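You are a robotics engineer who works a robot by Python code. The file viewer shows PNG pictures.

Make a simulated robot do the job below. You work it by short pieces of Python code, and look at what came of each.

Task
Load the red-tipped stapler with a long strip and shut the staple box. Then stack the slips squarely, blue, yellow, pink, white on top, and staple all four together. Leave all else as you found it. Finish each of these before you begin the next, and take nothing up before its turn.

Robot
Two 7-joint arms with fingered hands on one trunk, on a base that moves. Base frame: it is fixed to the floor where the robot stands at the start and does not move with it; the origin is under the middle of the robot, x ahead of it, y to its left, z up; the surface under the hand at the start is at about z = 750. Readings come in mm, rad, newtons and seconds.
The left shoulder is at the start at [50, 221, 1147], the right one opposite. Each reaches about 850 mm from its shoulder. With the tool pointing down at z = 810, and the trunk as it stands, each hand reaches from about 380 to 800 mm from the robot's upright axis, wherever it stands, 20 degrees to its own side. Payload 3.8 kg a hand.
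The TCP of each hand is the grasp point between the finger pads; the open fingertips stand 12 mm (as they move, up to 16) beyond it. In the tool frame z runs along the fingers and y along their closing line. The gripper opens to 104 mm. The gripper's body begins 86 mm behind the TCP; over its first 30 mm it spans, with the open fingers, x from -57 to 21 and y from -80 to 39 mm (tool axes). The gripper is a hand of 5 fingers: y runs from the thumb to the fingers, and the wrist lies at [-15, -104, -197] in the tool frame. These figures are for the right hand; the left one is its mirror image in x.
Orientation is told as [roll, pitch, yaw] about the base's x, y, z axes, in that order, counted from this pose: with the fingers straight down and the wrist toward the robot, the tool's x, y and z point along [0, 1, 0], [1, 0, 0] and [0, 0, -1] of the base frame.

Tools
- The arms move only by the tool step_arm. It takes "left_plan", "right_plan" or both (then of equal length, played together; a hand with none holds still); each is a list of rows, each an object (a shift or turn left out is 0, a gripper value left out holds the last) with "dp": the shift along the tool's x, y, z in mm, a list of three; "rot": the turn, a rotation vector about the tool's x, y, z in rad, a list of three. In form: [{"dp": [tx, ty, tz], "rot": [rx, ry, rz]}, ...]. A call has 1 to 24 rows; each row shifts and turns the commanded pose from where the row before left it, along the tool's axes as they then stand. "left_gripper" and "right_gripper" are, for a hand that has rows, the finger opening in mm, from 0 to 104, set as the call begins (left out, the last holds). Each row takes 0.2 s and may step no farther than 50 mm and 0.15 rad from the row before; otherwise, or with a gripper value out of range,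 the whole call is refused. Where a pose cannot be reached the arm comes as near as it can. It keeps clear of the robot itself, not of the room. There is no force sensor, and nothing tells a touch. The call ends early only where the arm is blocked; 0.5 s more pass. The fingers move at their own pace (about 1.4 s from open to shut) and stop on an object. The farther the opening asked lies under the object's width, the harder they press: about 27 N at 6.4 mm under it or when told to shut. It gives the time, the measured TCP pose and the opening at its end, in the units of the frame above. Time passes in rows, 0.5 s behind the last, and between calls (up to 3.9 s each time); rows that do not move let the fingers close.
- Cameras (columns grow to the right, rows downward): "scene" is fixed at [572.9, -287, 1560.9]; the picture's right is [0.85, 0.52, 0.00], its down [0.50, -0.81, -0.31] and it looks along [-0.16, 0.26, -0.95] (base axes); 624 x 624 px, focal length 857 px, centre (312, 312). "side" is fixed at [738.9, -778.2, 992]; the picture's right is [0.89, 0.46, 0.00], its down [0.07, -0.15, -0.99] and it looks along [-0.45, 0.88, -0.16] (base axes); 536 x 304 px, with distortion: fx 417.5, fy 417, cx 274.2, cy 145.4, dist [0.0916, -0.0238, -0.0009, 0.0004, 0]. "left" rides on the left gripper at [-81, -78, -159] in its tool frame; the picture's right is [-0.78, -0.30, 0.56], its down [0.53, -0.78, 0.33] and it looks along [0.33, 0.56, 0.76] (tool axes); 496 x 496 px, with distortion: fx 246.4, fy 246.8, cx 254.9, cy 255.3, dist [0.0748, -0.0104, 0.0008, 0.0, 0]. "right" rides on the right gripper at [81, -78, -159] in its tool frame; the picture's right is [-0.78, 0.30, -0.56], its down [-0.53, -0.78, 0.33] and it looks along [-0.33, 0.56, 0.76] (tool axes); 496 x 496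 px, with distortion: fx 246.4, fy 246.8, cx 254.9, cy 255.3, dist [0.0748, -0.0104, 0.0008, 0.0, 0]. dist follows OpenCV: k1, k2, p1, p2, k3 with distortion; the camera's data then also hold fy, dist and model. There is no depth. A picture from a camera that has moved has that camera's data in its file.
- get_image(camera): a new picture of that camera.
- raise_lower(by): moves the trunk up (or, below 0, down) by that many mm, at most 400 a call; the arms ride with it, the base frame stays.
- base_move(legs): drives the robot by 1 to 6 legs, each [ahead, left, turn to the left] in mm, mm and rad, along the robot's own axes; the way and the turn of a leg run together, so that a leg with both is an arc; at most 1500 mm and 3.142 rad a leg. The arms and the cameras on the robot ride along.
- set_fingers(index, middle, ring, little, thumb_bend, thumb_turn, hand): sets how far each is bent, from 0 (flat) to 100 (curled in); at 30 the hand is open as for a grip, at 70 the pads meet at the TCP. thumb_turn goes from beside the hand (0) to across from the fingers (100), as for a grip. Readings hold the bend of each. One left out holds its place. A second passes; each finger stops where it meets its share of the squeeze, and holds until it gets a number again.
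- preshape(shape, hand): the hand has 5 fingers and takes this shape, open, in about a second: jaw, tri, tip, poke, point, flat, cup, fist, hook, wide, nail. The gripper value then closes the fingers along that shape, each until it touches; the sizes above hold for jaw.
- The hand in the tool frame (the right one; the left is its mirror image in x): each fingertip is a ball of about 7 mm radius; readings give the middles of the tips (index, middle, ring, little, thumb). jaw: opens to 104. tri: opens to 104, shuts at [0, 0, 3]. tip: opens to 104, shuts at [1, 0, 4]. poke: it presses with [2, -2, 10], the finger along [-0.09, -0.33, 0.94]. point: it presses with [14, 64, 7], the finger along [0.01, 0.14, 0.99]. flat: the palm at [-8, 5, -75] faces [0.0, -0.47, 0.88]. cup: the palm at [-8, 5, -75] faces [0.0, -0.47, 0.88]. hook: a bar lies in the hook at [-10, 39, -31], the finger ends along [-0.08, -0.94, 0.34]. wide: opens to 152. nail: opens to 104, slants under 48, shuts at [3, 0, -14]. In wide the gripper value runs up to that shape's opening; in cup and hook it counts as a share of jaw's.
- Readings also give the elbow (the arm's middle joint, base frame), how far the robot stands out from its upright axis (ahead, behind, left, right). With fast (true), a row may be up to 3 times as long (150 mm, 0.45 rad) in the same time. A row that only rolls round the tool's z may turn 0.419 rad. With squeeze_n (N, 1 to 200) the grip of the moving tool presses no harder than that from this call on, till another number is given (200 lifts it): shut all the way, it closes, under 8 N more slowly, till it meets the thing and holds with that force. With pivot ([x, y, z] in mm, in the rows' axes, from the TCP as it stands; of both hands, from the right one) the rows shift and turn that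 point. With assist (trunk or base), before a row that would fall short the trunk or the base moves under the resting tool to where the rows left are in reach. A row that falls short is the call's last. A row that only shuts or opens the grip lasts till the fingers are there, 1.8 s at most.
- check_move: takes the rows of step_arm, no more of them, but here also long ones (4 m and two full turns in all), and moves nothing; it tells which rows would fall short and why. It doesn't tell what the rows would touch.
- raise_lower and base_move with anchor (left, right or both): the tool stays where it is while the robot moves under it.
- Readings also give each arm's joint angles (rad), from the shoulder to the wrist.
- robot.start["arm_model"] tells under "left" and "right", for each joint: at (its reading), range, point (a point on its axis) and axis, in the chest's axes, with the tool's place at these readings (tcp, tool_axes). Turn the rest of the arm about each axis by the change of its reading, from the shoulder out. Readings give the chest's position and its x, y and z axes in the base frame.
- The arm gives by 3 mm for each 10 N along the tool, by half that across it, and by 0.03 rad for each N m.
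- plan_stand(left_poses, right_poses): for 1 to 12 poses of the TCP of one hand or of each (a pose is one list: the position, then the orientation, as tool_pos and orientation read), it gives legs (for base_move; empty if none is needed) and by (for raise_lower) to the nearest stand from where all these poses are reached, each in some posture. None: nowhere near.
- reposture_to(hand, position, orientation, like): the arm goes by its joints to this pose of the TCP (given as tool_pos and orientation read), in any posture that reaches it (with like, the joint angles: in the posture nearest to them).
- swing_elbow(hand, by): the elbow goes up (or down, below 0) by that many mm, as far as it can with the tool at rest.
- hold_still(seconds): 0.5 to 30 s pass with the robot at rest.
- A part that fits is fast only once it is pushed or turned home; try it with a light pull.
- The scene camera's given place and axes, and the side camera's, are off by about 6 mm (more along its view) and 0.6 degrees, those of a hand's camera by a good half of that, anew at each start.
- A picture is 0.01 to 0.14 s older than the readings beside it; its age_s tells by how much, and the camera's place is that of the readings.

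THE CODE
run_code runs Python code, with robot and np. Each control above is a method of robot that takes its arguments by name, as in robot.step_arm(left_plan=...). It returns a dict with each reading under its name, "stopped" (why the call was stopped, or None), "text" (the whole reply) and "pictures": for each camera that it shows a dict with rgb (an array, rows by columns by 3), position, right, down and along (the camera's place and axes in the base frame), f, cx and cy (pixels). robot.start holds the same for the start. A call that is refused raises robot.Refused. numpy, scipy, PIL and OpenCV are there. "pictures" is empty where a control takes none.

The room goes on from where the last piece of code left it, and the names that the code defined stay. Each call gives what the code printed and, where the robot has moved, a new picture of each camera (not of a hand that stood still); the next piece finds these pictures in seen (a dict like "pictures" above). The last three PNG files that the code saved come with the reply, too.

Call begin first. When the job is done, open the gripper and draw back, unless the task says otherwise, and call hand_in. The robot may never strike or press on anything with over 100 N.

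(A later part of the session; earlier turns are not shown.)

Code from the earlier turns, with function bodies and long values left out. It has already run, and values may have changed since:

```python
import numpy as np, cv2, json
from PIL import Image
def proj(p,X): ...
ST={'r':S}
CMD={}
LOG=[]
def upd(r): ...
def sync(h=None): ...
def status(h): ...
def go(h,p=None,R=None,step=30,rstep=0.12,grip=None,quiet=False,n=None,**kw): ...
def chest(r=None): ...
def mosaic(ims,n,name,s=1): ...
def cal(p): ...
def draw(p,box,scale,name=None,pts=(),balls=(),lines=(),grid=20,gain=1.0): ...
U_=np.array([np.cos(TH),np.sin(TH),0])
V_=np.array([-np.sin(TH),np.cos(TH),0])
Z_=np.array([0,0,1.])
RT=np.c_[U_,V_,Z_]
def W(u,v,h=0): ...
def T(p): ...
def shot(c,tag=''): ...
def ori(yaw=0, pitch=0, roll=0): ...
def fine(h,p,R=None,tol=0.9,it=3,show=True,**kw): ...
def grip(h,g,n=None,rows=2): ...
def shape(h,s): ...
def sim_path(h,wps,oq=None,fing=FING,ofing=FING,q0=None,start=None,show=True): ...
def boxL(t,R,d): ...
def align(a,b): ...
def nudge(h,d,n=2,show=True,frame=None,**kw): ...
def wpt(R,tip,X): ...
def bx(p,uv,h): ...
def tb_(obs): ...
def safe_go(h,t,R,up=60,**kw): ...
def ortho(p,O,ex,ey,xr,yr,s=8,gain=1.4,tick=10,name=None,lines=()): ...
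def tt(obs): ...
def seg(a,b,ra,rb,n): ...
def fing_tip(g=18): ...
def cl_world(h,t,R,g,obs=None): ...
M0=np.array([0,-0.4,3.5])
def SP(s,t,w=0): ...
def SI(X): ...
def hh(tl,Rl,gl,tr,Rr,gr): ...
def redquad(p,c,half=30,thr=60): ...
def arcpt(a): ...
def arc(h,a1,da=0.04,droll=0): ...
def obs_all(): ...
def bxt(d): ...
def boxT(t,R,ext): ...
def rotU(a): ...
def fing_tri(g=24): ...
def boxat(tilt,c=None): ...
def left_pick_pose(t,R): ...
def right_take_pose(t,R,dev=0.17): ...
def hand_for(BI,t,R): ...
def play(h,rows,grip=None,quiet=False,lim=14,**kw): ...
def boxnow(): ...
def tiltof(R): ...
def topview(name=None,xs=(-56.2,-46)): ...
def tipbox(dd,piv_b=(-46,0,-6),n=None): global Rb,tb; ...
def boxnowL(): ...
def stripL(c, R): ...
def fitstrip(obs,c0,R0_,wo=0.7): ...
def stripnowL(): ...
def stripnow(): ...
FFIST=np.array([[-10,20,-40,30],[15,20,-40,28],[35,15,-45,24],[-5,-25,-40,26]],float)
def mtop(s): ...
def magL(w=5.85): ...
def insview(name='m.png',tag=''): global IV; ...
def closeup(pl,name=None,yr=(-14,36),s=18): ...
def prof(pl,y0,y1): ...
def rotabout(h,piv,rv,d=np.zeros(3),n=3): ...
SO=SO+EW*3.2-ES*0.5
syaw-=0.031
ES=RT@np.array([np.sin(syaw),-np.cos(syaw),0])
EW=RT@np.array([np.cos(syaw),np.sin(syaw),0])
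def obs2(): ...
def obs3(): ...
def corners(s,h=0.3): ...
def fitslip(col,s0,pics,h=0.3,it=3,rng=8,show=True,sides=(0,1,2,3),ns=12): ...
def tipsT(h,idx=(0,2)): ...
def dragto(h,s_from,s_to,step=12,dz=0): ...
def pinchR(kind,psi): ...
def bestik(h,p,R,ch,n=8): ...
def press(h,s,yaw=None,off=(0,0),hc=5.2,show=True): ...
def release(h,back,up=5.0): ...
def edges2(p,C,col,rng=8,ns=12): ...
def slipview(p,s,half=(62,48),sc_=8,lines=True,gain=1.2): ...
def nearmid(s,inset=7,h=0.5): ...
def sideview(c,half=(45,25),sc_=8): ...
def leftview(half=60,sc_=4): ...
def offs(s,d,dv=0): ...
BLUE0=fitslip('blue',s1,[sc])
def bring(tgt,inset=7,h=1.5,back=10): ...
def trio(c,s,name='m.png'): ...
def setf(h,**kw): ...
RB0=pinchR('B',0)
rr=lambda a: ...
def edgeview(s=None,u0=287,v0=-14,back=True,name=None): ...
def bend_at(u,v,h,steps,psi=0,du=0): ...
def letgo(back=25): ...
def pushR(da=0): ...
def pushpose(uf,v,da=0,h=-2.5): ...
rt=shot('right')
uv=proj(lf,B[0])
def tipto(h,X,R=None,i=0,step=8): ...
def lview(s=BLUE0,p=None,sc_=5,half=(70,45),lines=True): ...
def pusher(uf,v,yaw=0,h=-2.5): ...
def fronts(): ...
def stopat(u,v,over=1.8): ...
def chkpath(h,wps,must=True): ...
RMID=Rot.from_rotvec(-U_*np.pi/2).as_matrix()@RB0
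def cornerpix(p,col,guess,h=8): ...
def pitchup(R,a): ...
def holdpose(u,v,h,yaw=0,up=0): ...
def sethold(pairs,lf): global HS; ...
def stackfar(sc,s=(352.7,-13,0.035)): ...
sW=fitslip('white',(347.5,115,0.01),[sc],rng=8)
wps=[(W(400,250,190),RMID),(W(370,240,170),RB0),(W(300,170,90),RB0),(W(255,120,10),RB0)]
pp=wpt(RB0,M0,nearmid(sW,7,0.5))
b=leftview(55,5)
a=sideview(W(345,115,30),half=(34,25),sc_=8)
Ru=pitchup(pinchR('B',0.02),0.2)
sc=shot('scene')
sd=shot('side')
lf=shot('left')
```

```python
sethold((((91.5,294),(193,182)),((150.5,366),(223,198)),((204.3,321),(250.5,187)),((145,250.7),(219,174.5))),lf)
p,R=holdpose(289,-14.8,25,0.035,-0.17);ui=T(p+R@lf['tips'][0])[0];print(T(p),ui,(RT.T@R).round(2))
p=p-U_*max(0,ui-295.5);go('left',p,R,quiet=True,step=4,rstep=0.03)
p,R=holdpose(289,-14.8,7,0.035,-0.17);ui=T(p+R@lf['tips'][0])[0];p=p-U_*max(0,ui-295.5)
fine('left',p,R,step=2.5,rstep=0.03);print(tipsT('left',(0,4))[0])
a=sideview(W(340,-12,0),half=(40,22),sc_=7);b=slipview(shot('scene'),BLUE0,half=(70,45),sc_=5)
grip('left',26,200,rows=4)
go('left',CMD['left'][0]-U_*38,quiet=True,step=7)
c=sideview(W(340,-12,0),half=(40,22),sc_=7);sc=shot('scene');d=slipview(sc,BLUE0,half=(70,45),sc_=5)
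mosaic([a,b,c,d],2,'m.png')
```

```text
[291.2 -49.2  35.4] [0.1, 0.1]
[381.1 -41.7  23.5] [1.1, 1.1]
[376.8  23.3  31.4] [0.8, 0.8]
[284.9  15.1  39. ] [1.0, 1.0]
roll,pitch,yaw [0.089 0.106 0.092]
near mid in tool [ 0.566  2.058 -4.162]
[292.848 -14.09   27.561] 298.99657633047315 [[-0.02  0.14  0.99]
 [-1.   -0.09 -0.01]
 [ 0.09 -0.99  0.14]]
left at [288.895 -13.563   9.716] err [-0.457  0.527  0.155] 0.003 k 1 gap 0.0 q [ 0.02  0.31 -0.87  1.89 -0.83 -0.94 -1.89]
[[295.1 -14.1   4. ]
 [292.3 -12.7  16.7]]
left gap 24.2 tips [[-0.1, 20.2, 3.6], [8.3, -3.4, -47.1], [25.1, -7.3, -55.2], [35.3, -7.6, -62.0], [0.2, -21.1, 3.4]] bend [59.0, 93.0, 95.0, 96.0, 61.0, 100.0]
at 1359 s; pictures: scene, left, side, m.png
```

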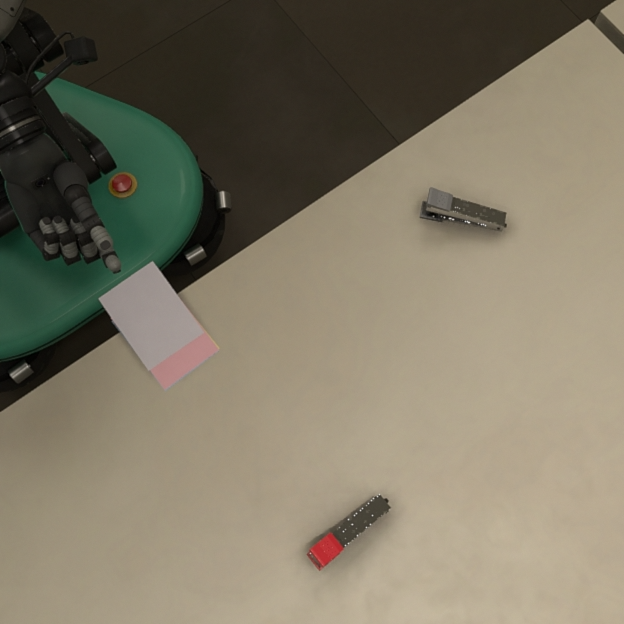

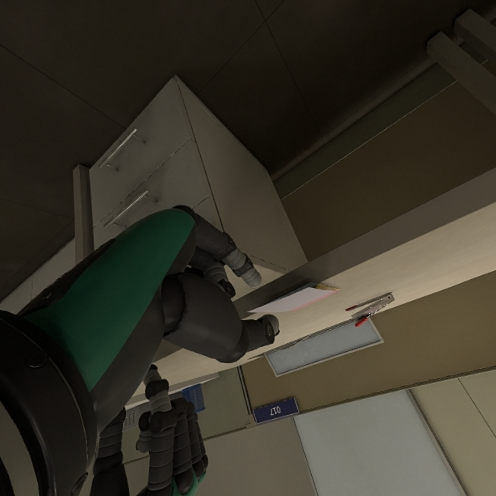

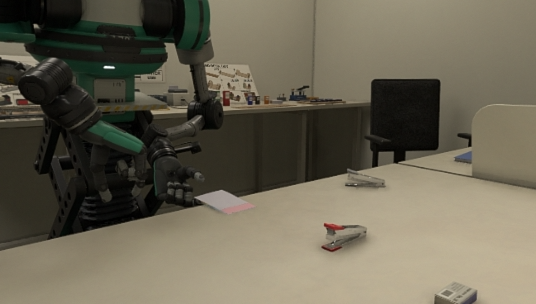

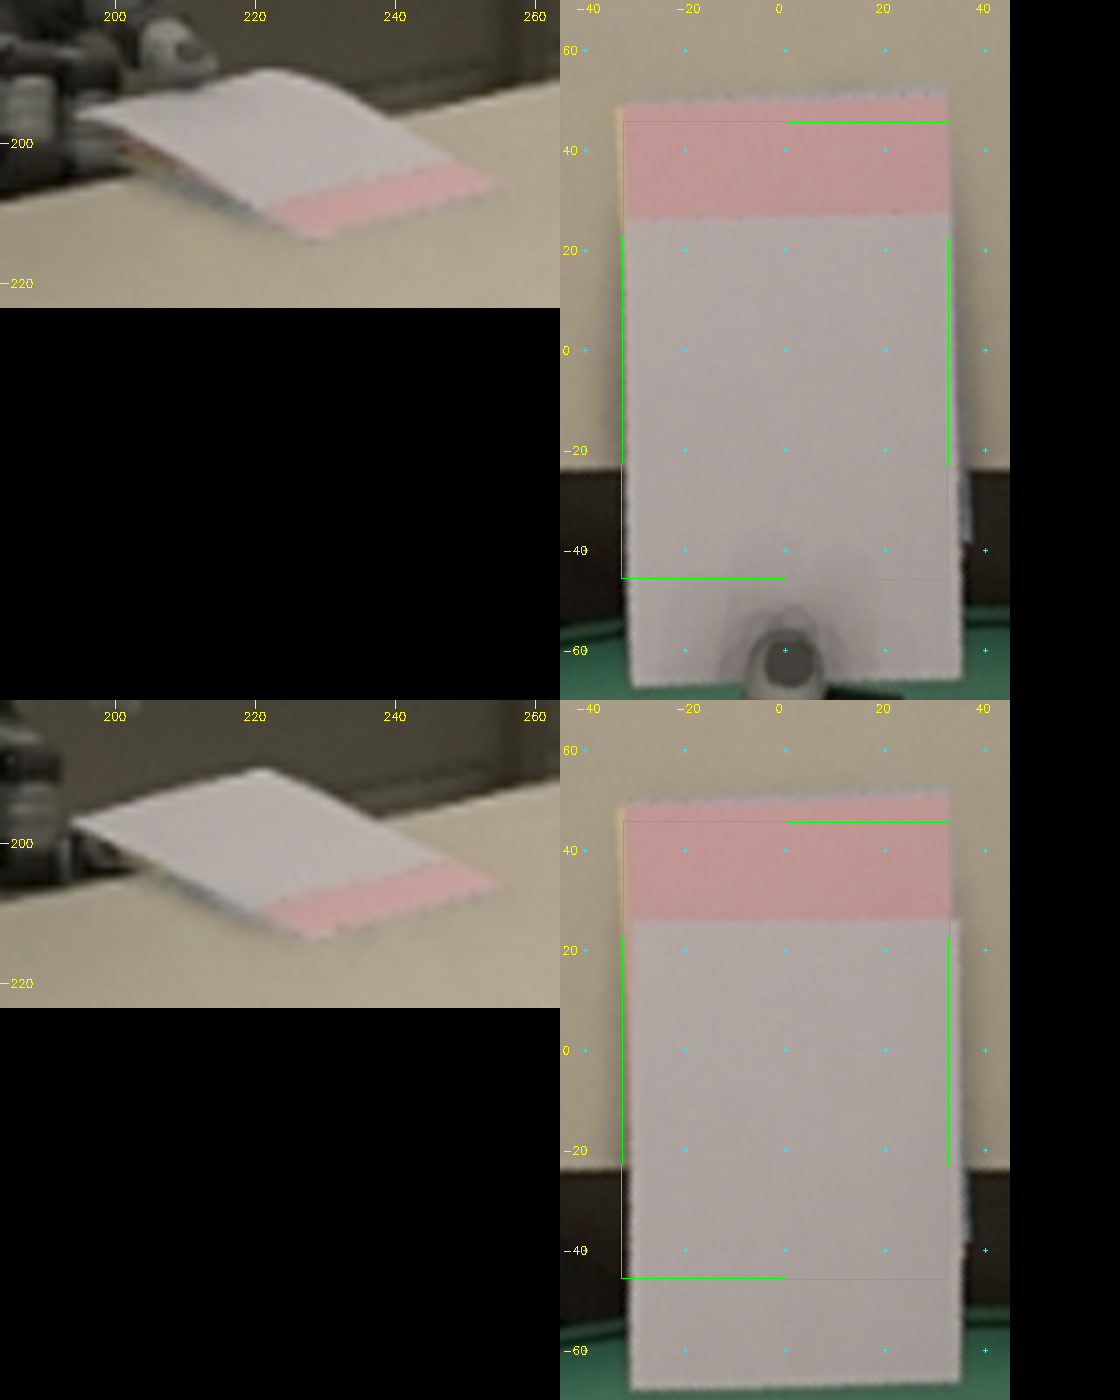

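```python
w2=[(W(250,100,40),RB0),(W(270,170,60),RB0)];chkpath('left',w2)
for p,R in w2: go('left',p,R,quiet=True,step=22)
sc=shot('scene');sW=fitslip('white',(329.3,-14.4,0),[sc],rng=4,sides=(0,1,2))
p,R=pusher(262,-14.5,yaw=0.03,h=1);go('right',p,R,quiet=True,step=20)
p,R=pusher(278,-14.5,yaw=0.03,h=1);fine('right',p,R,step=5);print(fronts())
go('right',CMD['right'][0]+U_*5,quiet=True,n=3)
f=np.array(fronts());rotabout('right',W(*f.mean(0)),Z_*0.03,d=U_*15,n=13);print(fronts())
sc=shot('scene');sW=fitslip('white',(343.5,-13.5,0.03),[sc],rng=4,sides=(0,1,2))
mosaic([slipview(sc,BLUE0,half=(62,45),sc_=7,lines=False),sideview(W(340,-12,0),half=(40,25),sc_=9)],2,'m.png')
```

```text
4 every row is in reach
white u 329.3 v -14.4 yaw -0.0007 n [13, 12, 13, 0] side res [0.54, 0.07, 0.64, None] rms 0.60
right at [274.612 -13.638   5.363] err [ 0.783 -0.027  0.413] 0.006 k 3 gap 36.2 q [ 1.11  0.56 -1.42  1.68  1.32 -0.85 -0.44]
[[278.0, 12.0, 1.3], [279.7, -39.3, 1.5]]
[[296.3, 13.3, 0.0], [299.3, -38.0, 0.2]]
white u 343.4 v -13.9 yaw 0.0314 n [13, 12, 9, 0] side res [0.82, -0.08, 1.65, None] rms 1.18
at 1370 s; pictures: scene, right, left, side, m.png
```

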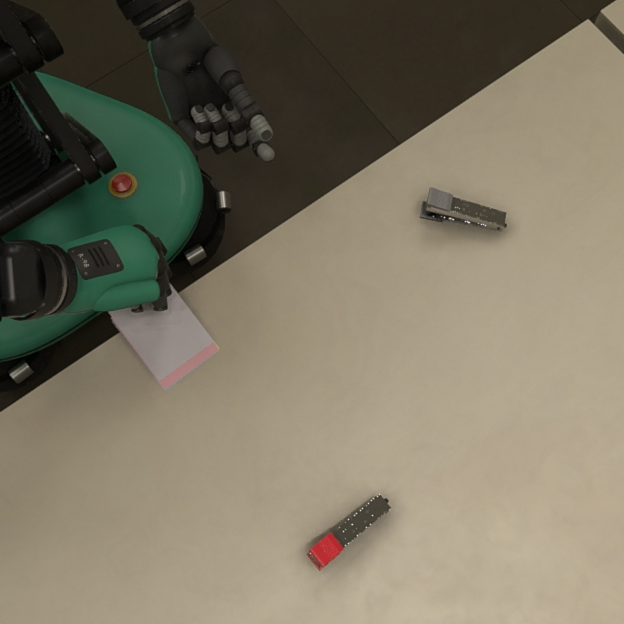

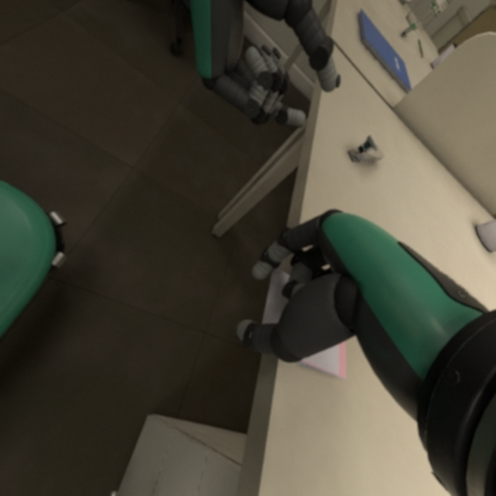

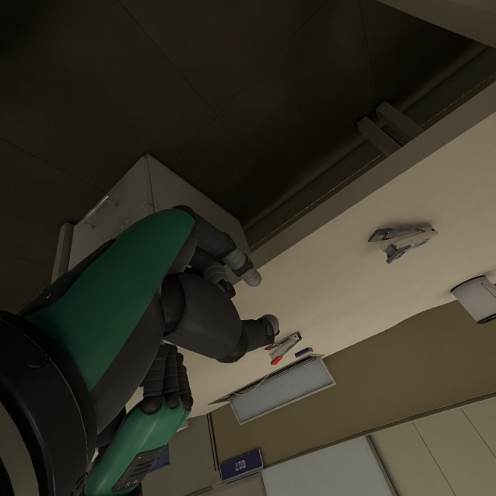

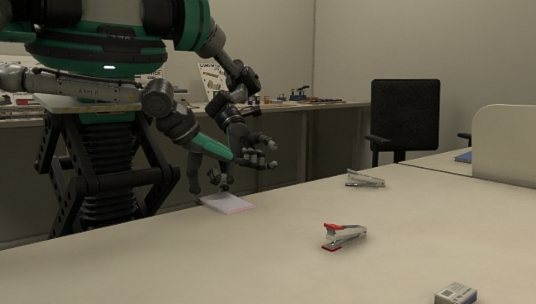

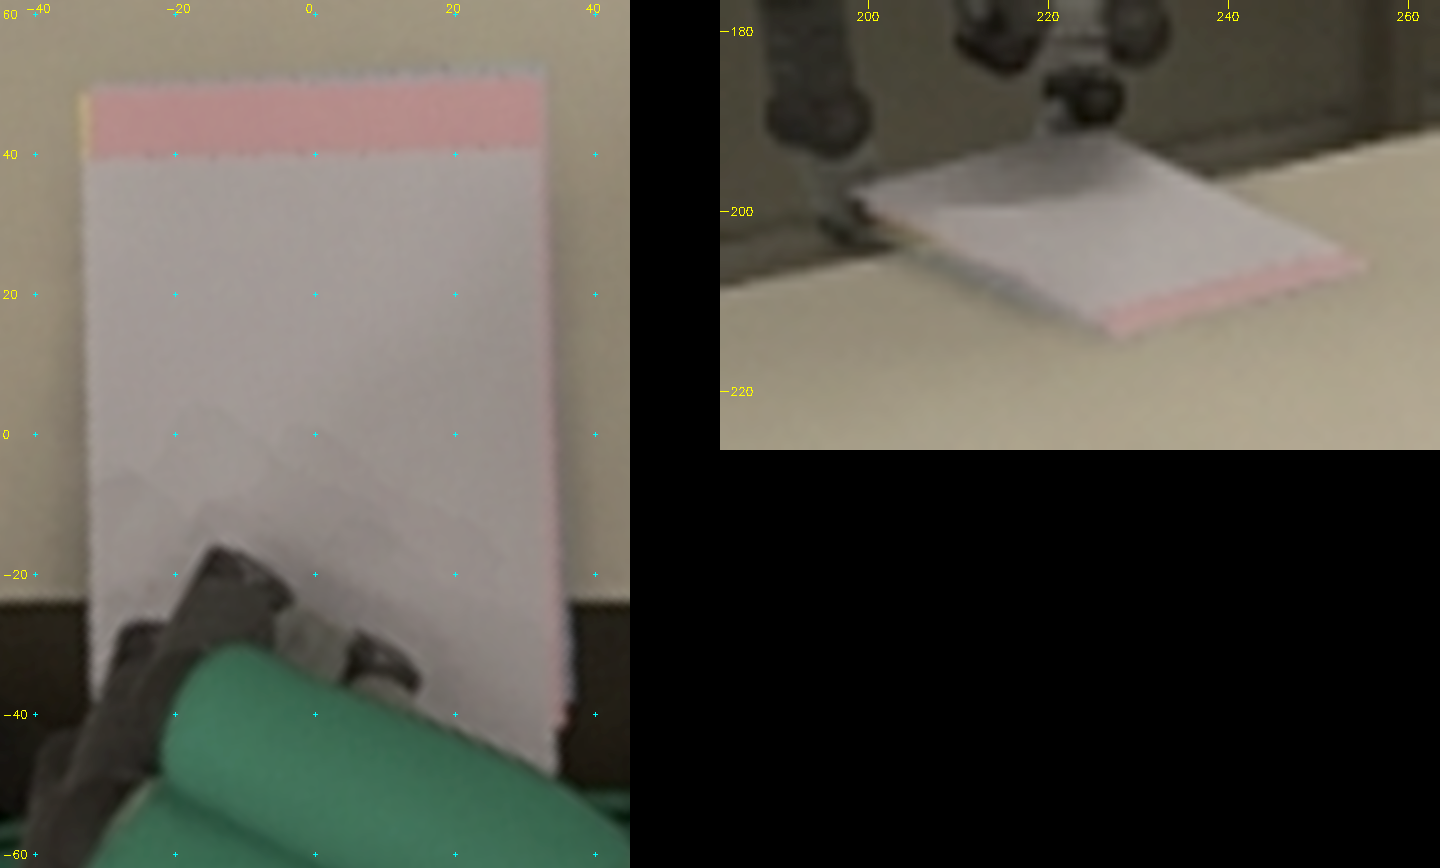

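```python
f=np.array(fronts());u0=f[:,0].mean();v0=f[:,1].mean()
rotabout('right',W(*f.mean(0)),Z_*0.006,d=U_*6-V_*1.2,n=6);f=np.array(fronts());print(f)
go('right',CMD['right'][0]+U_*(u0+9.5-f[:,0].mean())+V_*np.clip(v0-1.3-f[:,1].mean(),-1.5,1.5),quiet=True,n=5);print(fronts())
go('right',CMD['right'][0]-U_*8,quiet=True,step=2)
go('right',CMD['right'][0]-U_*45,quiet=True,step=15)
sc=shot('scene');sW=fitslip('white',(352.5,-13.2,0.03),[sc],rng=3,sides=(0,1,2))
mosaic([slipview(sc,BLUE0,half=(62,45),sc_=7,lines=False),sideview(W(350,-12,0),half=(40,22),sc_=10)],2,'m.png')
```

```text
[[301.7  11.9   0.4]
 [305.2 -39.4   0.6]]
[[306.5, 12.9, -0.3], [310.0, -38.3, -0.2]]
white u 355.5 v -13.1 yaw 0.0417 n [12, 12, 12, 0] side res [1.24, -0.0, 1.19, None] rms 1.06
at 1375 s; pictures: scene, right, left, side, m.png
```

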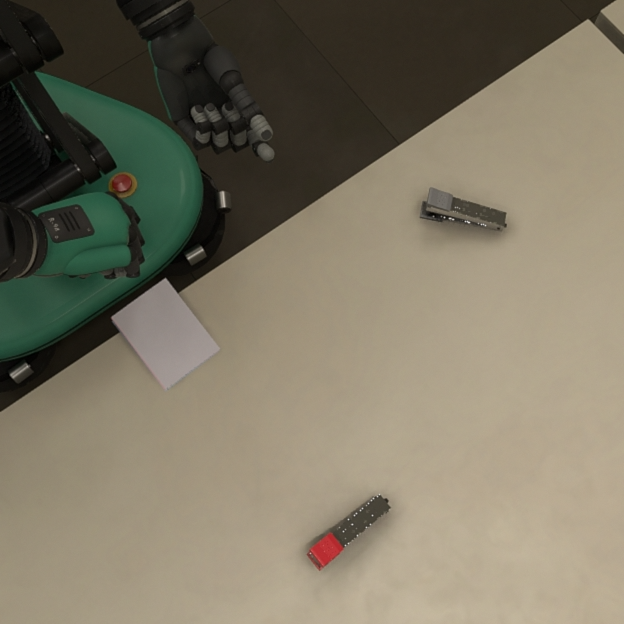

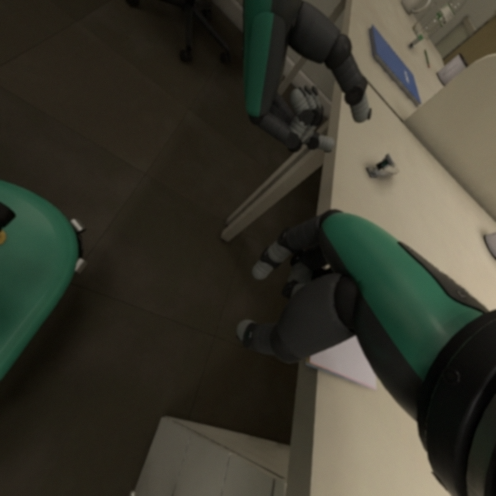

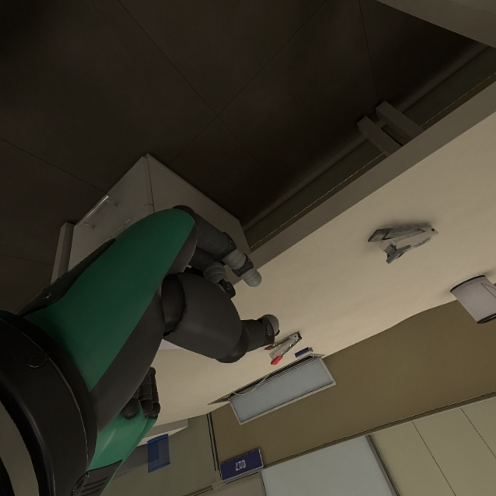

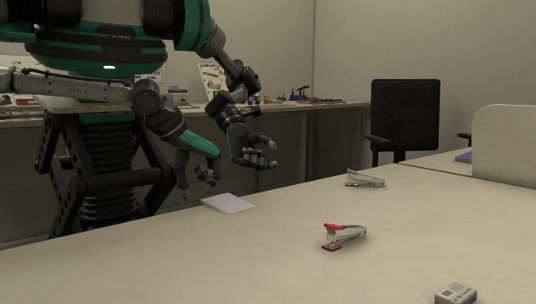

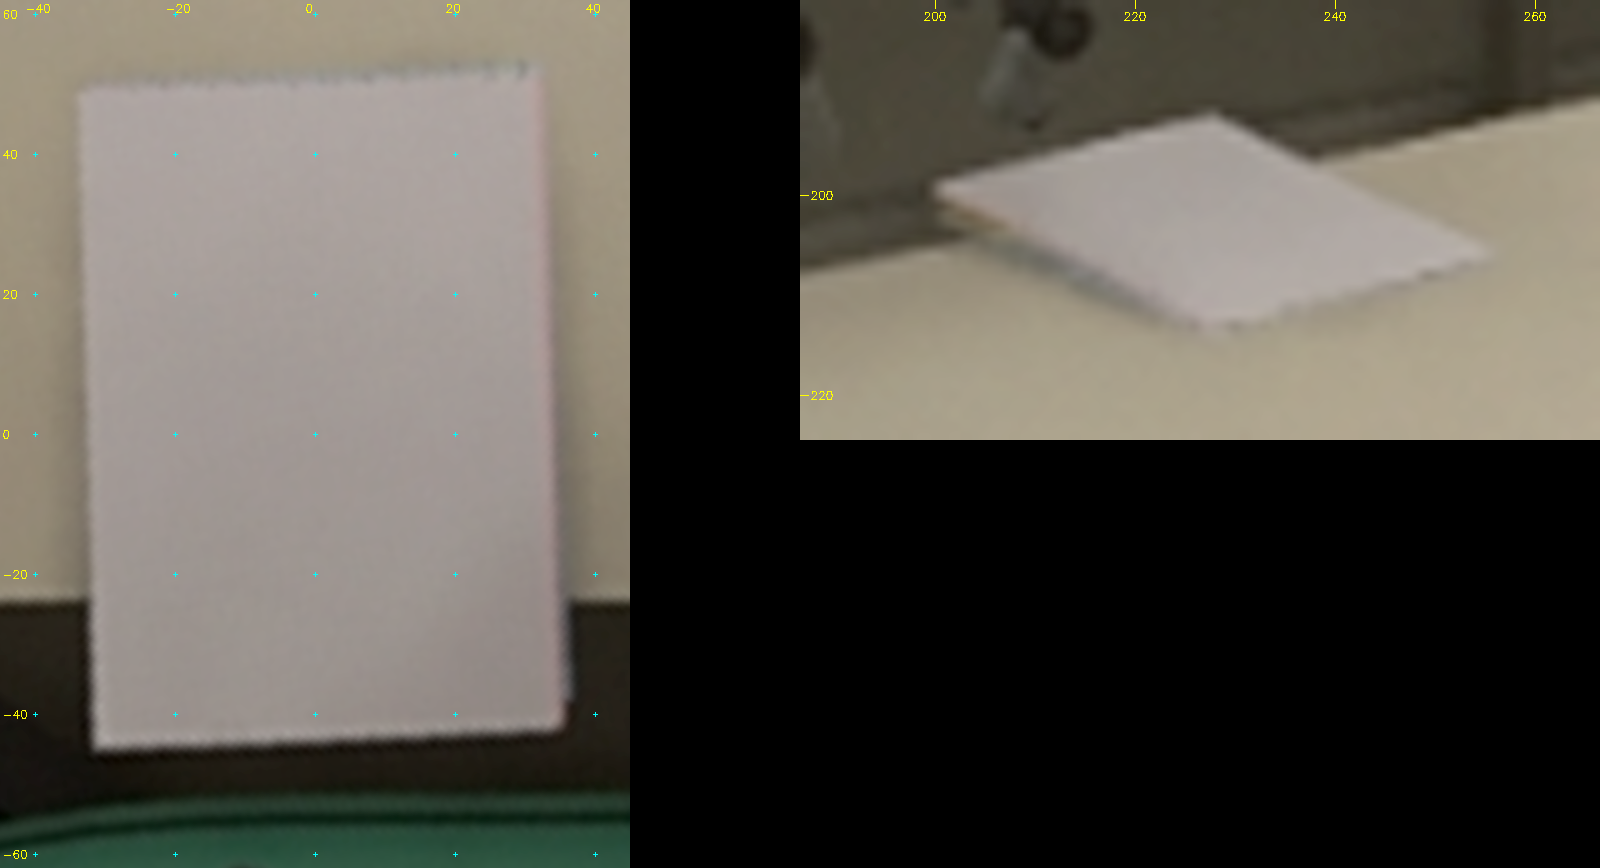

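```python
print(T(SO),RT.T@ES,RT.T@EW,syaw)
s0=[p for p in LOG if p['cam']=='scene'][0]
s0=cal(s0)
a=ortho(s0,W(610,20,9),-V_,U_,(-90,90),(-70,70),s=4,tick=20)
b=ortho(sc,W(610,20,9),-V_,U_,(-90,90),(-70,70),s=4,tick=20)
mosaic([a,b],2,'a.png')
sd=shot('side')
c=ortho(sc,SP(0,30),ES,np.cross(Z_,ES),(-15,100),(-20,20),s=10,tick=10)
n=1 if (RT.T@EW)[0]>0 else -1
d=ortho(sd,SP(0,0,9*n),ES,Z_,(-15,100),(-5,40),s=10,tick=10)
mosaic([c,d],1,'b.png');print(FFIST)
```

```text
[610.675  61.14    0.   ] [ 0.013 -1.     0.   ] [1.    0.013 0.   ] 0.012999999999999998
[[-10.  20. -40.  30.]
 [ 15.  20. -40.  28.]
 [ 35.  15. -45.  24.]
 [ -5. -25. -40.  26.]]
at 1375 s; pictures: a.png, b.png
```

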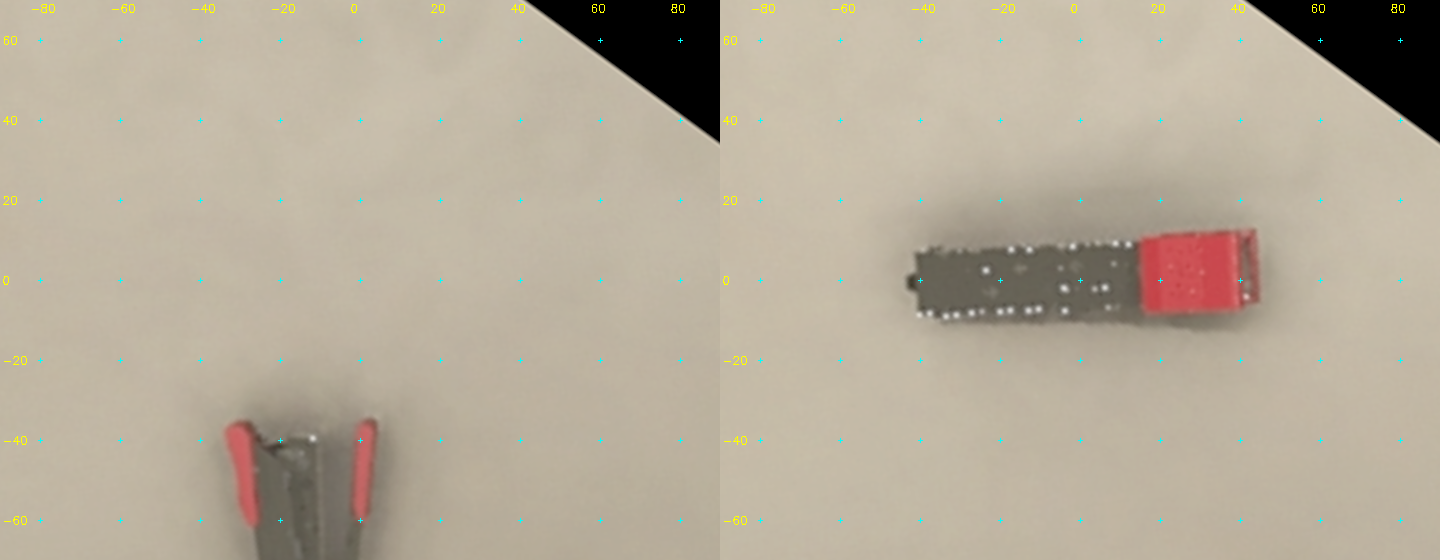

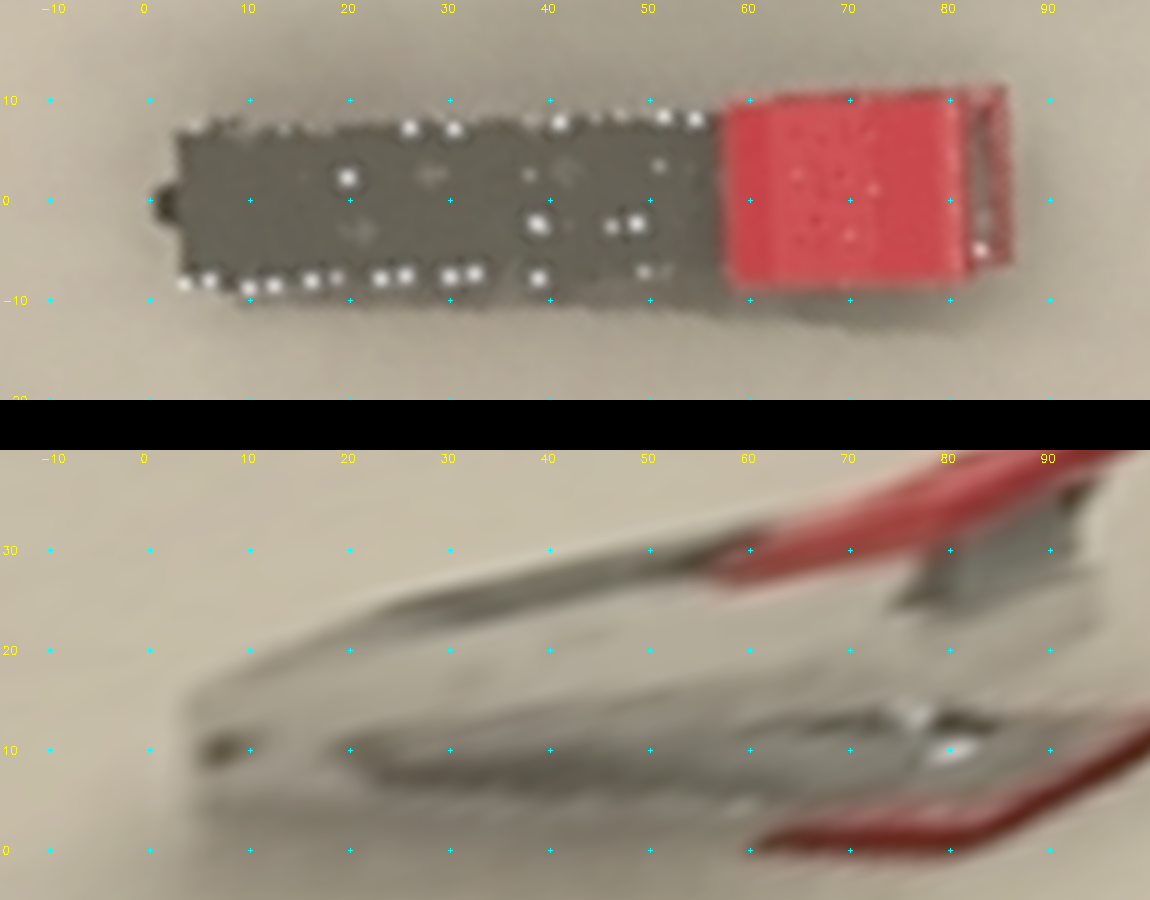

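```python
def setstap(u,v,yaw):
    global SO,ES,EW,syaw
    syaw=yaw;SO=W(u,v,0);ES=RT@np.array([np.sin(yaw),-np.cos(yaw),0]);EW=np.cross(Z_,ES)
setstap(609.2,61.0,0.05)
w2=[(W(262,250,50),RB0)];chkpath('left',w2);go('left',*w2[0],quiet=True,step=20)
go('right',CMD['right'][0]+Z_*90-V_*60,quiet=True,step=25)
shape('right','tip');grip('right',42,200,rows=4)
Rg=ori(syaw);pg=wpt(Rg,M0,SP(38,19))
Rt=ori(0.035);pt_=wpt(Rt,M0,W(375.3+38*0.035,119-38,19))
wps=[(W(420,-60,130),ori(0.6)),(pg+Z_*70,Rg),(pg,Rg),(W(560,84,28),Rt),(pt_+Z_*5,Rt),(pt_+Z_*90,Rt)]
chkpath('right',wps);q,res=sim_path('right',wps)
go('right',*wps[0],quiet=True,step=25);go('right',*wps[1],quiet=True,step=25)
fine('right',pg+Z_*30,Rg,step=10)
rt=shot('right');sd=shot('side')
uv=proj(rt,SP(42,15));mosaic([draw(rt,(int(uv[0])-70,int(uv[1])-70,int(uv[0])+70,int(uv[1])+70),5,gain=1.4),sideview(SP(42,30),half=(45,40),sc_=8)],2,'m.png')
```

```text
2 every row is in reach
right gap 41.9 tips [[0.2, 27.6, 3.7], [-8.4, -3.1, -46.6], [-24.3, -7.7, -55.1], [-36.2, -7.8, -61.0], [-0.3, -29.0, 3.4]] bend [54.0, 93.0, 95.0, 96.0, 54.0, 100.0]
17 right hand would fall short: row 6, 7, 8, 9, 10, 11, 12 (row 6: the arm is stretched; short by 6.0 mm and 0.017 rad; another posture of the arm reaches the last pose; with assist the robot looks for a place from which the rows are in reach)
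Traceback (most recent call last):
  File "code230", line 11, in <module>
    chkpath('right',wps);q,res=sim_path('right',wps)
    ~~~~~~~^^^^^^^^^^^^^
  File "code202", line 5, in chkpath
    if must: assert 'every row is in reach' in t
                    ^^^^^^^^^^^^^^^^^^^^^^^^^^^^
AssertionError
at 1381 s; pictures: scene, right, left, side
```

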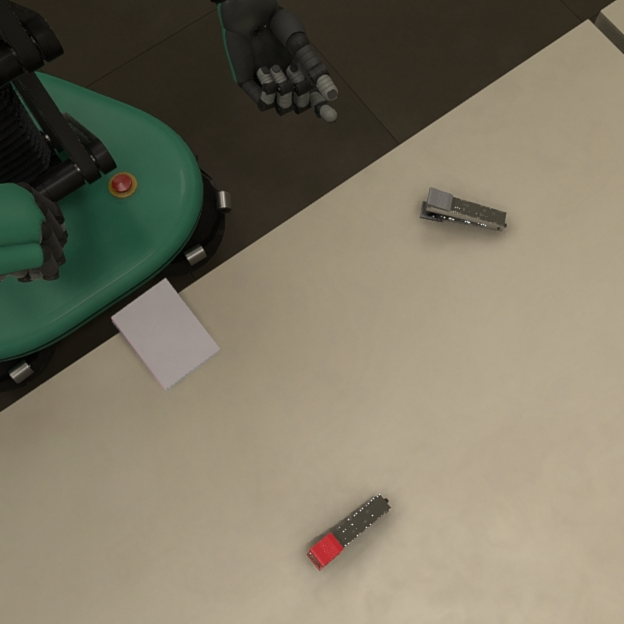

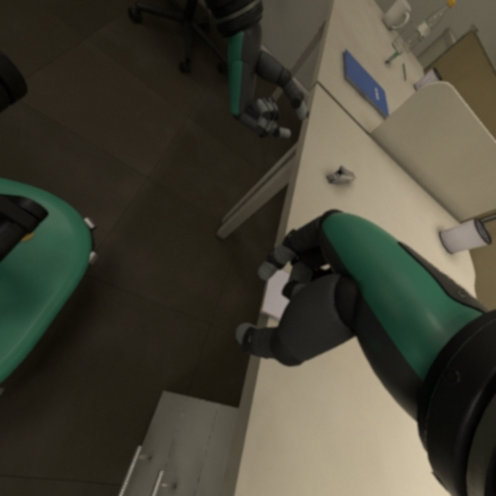

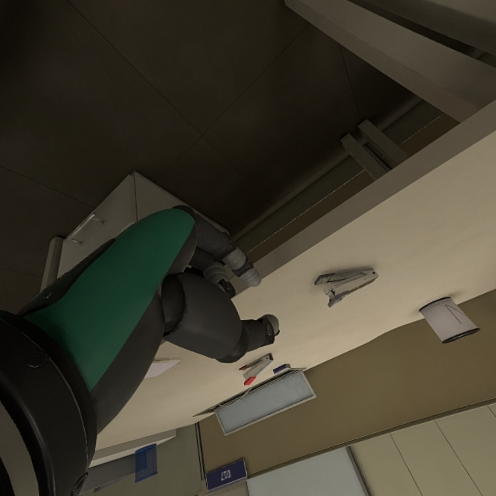

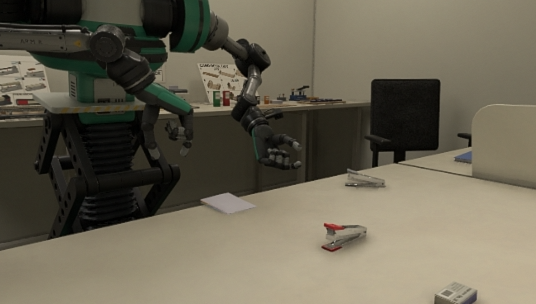

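```python
print('left',bestik('left',pg,Rg,chest()),bestik('left',pg+Z_*70,Rg,chest()))
c,C=chest()
for d in (60,90,120): print('right',d,bestik('right',pg,Rg,(c+U_*d,C)),bestik('right',pt_,Rt,(c+U_*d,C))[0])
print(ST['r']['robot x, y, heading'],np.arctan2(U_[1],U_[0]))
```

```text
left (None, None) (None, None)
right 60 (None, None) 0.41567712771827114
right 90 (np.float64(0.12210576537608164), array([ 1.281, -0.279, -1.08 ,  0.369,  0.427, -0.871,  0.764])) 0.40038929113241817
right 120 (np.float64(0.3130278445204795), array([ 1.186, -0.088, -1.172,  0.791,  0.402, -1.046,  0.914])) 0.37346524923060004
[-165.7, 16.5, -0.386] -0.3934607669584236
at 1381 s; pictures: none, as the robot has not moved
```

```python
w2=[(W(330,260,150),RB0)];chkpath('left',w2);go('left',W(275,255,100),RB0,quiet=True,step=20);go('left',*w2[0],quiet=True,step=20)
r=upd(robot.base_move(legs=[[150,0,0]]));sync();print(r['stopped'],r['robot x, y, heading'],T(chest()[0]))
wps=[(W(520,-60,130),ori(0.6)),(pg+Z_*70,Rg),(pg,Rg),(W(560,84,28),Rt),(pt_+Z_*5,Rt),(pt_+Z_*90,Rt)]
chkpath('right',wps);q,res=sim_path('right',wps)
assert res[:,3].min()>15
go('right',*wps[0],quiet=True,step=25);go('right',*wps[1],quiet=True,step=25)
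fine('right',pg+Z_*30,Rg,step=10)
rt=shot('right');sd=shot('side')
uv=proj(rt,SP(42,15));mosaic([draw(rt,(int(uv[0])-70,int(uv[1])-70,int(uv[0])+70,int(uv[1])+70),5,gain=1.4),sideview(SP(42,30),half=(45,40),sc_=8)],2,'m.png')
```

```text
3 every row is in reach
None [-28.0, -40.2, -0.385] [  3.305 -48.651 404.4  ]
16 every row is in reach
  leg: ikerr 0.0 0.000 margin 0.55 clear 232 h 86 [ 1.22  0.62 -1.21  1.83  0.87 -1.16  0.57]
  leg: ikerr 0.0 0.000 margin 0.49 clear 156 h 80 [ 1.28  0.09 -1.26  1.18  0.52 -1.28  1.04]
  leg: ikerr 0.0 0.000 margin 0.45 clear 124 h 11 [ 1.18  0.04 -1.3   1.05  0.44 -1.14  1.06]
  leg: ikerr 0.0 0.000 margin 0.34 clear 59 h 12 [ 1.14 -0.07 -1.31  1.11  0.34 -1.27  1.18]
  leg: ikerr 0.0 0.000 margin 0.32 clear 17 h 16 [ 0.87  0.08 -1.41  1.77  0.1  -1.69  1.4 ]
  leg: ikerr 0.0 0.000 margin 0.13 clear 15 h 44 [ 0.95  0.03 -1.29  1.89  0.18 -1.88  1.33]
right at [611.871  23.     53.068] err [ 0.372 -0.068  0.568] 0.005 k 1 gap 41.9 q [ 1.28  0.08 -1.38  1.11  0.55 -1.18  1.09]
at 1392 s; pictures: scene, right, left, side, m.png
```

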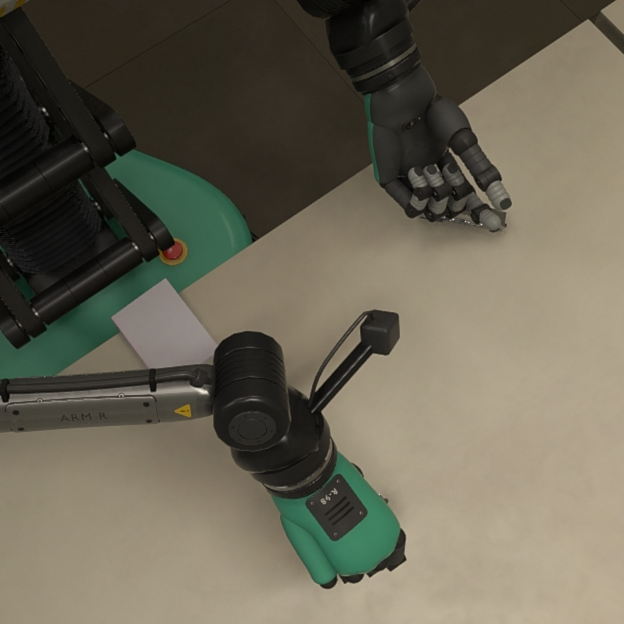

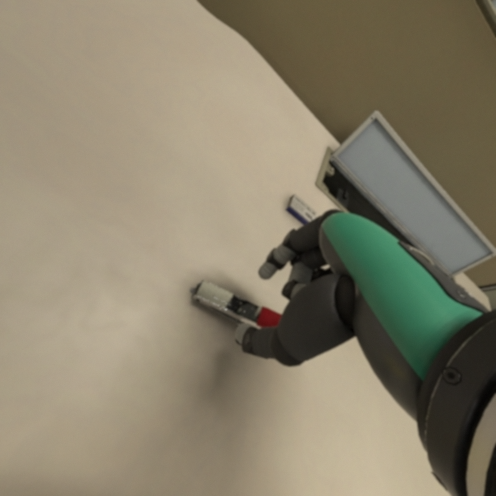

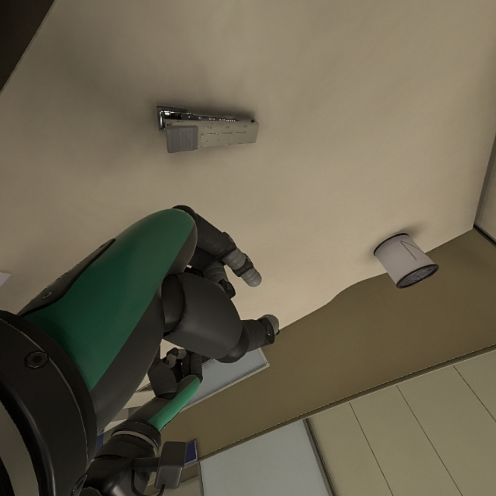

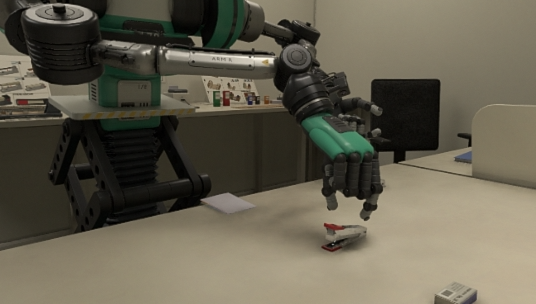

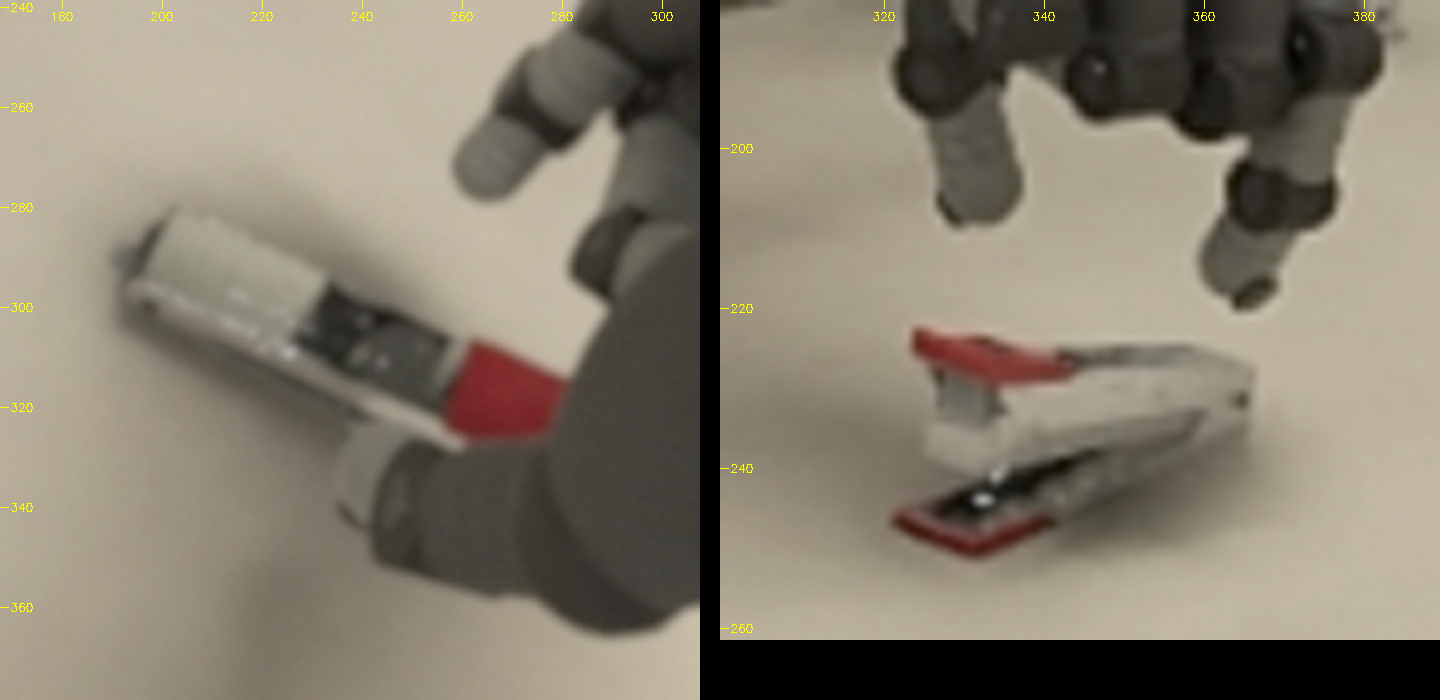

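```python
go('left',CMD['left'][0]+V_*60,quiet=True,step=20)
fine('right',pg,Rg,step=6)
grip('right',0,9,rows=8)
a=sideview(SP(42,20),half=(40,30),sc_=8)
go('right',CMD['right'][0]+Z_*6,quiet=True,n=4)
b=sideview(SP(42,20),half=(40,30),sc_=8);rt=shot('right');uv=proj(rt,SP(42,15))
mosaic([a,b,draw(rt,(int(uv[0])-60,int(uv[1])-50,int(uv[0])+60,int(uv[1])+50),5,gain=1.4)],3,'m.png');print(tipsT('right',(0,4))[0])
```

```text
right at [610.179  22.874  21.279] err [-1.32  -0.193 -1.221] 0.004 k 3 gap 41.9 q [ 1.24  0.06 -1.39  1.05  0.51 -1.12  1.11]
right gap 12.8 tips [[0.7, 11.7, 3.8], [-8.7, -2.0, -58.8], [-24.5, -4.5, -65.0], [-37.1, -6.3, -70.0], [0.4, -14.1, 3.0]] bend [66.0, 100.0, 100.0, 100.0, 65.0, 100.0]
[[622.4  22.3  24.3]
 [596.4  21.2  24.7]]
at 1401 s; pictures: scene, right, left, side, m.png
```

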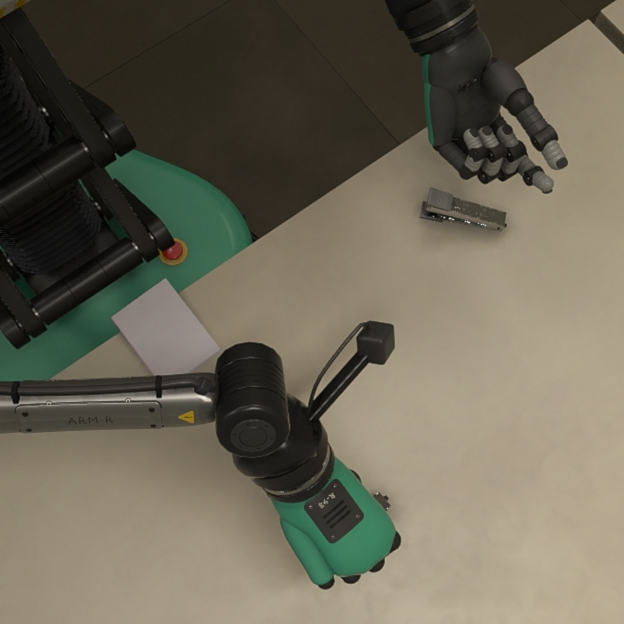

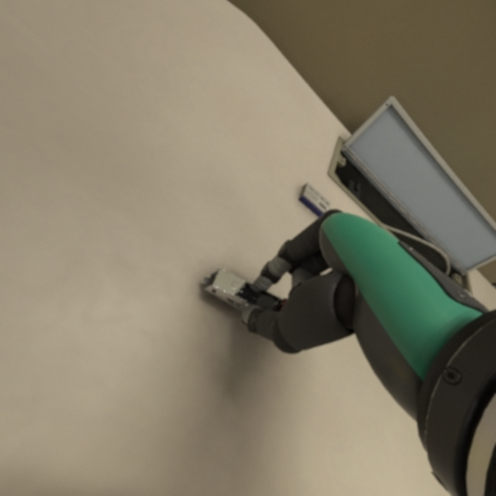

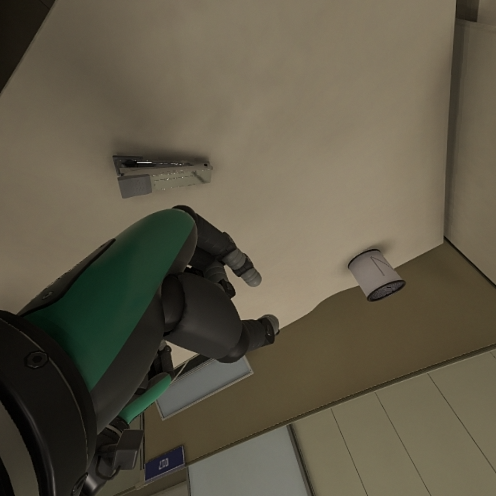

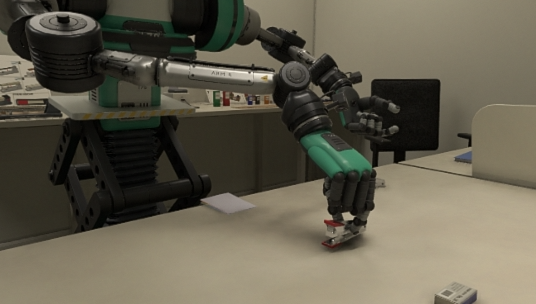

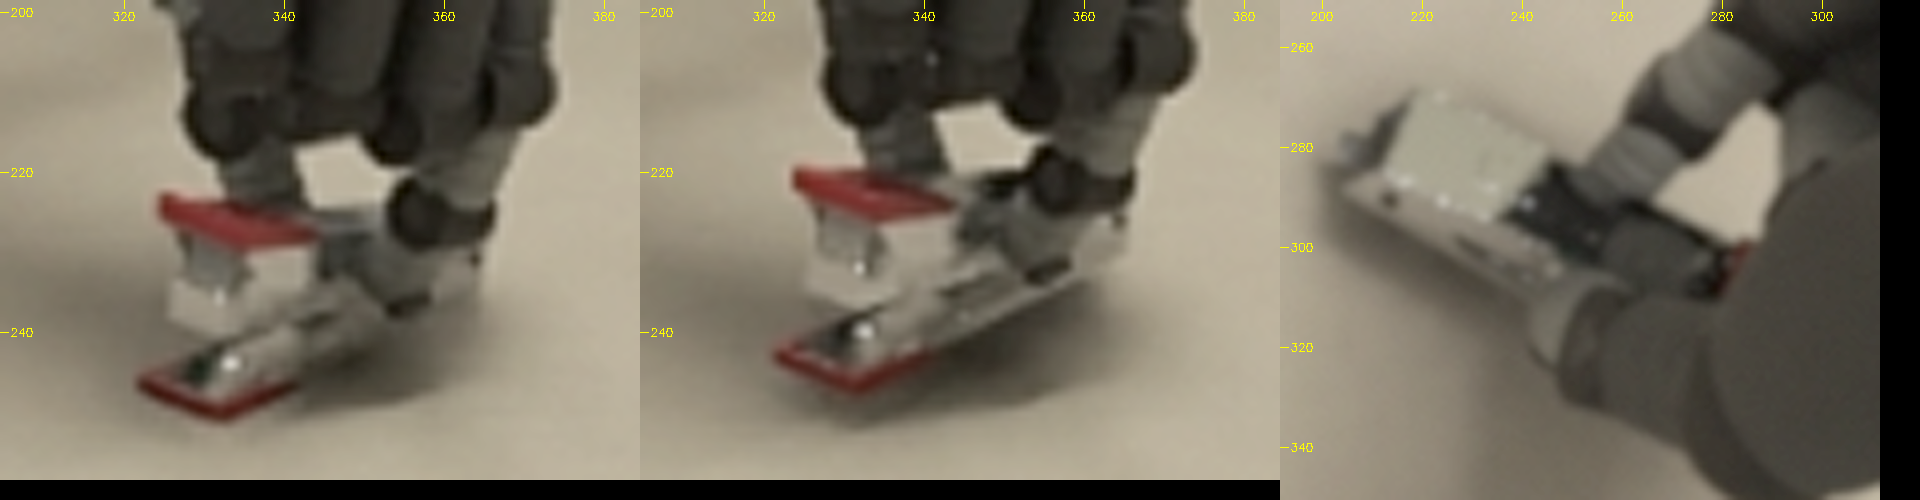

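```python
MG=np.array([0.5,-1.2,3.4])
pt_=wpt(Rt,MG,W(375.3+39.3*0.035,120-39.3,18.5))
go('right',W(575,84,30),Rt,quiet=True,step=14)
go('right',pt_+Z_*8+V_*4,Rt,quiet=True,step=16)
fine('right',pt_+Z_*4,Rt,step=4)
a=sideview(W(378,70,15),half=(40,28),sc_=7)
t_,p=tipsT('right',(0,4))
go('right',CMD['right'][0]-Z_*(t_[:,2].mean()-17.8),quiet=True,n=5);print(tipsT('right',(0,4))[0])
b=sideview(W(378,70,15),half=(40,28),sc_=7)
grip('right',40,200,rows=4)
go('right',CMD['right'][0]+Z_*50,quiet=True,step=10)
c=sideview(W(378,70,15),half=(40,28),sc_=7)
go('right',W(470,-150,130),ori(0.3),quiet=True,step=25)
sc=shot('scene');mosaic([a,b,c],3,'m.png')
setstap(375.3,120,0.035)
Image.fromarray(ortho(sc,SP(0,2),ES,EW,(-25,130),(-30,30),s=8,tick=10)).save('a.png')
```

```text
right at [378.66   80.036  25.866] err [ 0.768 -0.207 -0.034] 0.003 k 1 gap 12.6 q [ 1.14  0.1  -1.63  1.77  0.35 -1.62  1.64]
[[390.4  80.4  17.5]
 [364.9  79.8  18.6]]
right gap 39.9 tips [[0.0, 26.4, 3.5], [-8.8, -4.4, -46.6], [-24.9, -6.8, -56.2], [-36.1, -8.7, -61.0], [0.3, -28.3, 3.0]] bend [54.0, 93.0, 95.0, 96.0, 55.0, 100.0]
at 1415 s; pictures: scene, right, side, m.png, a.png
```

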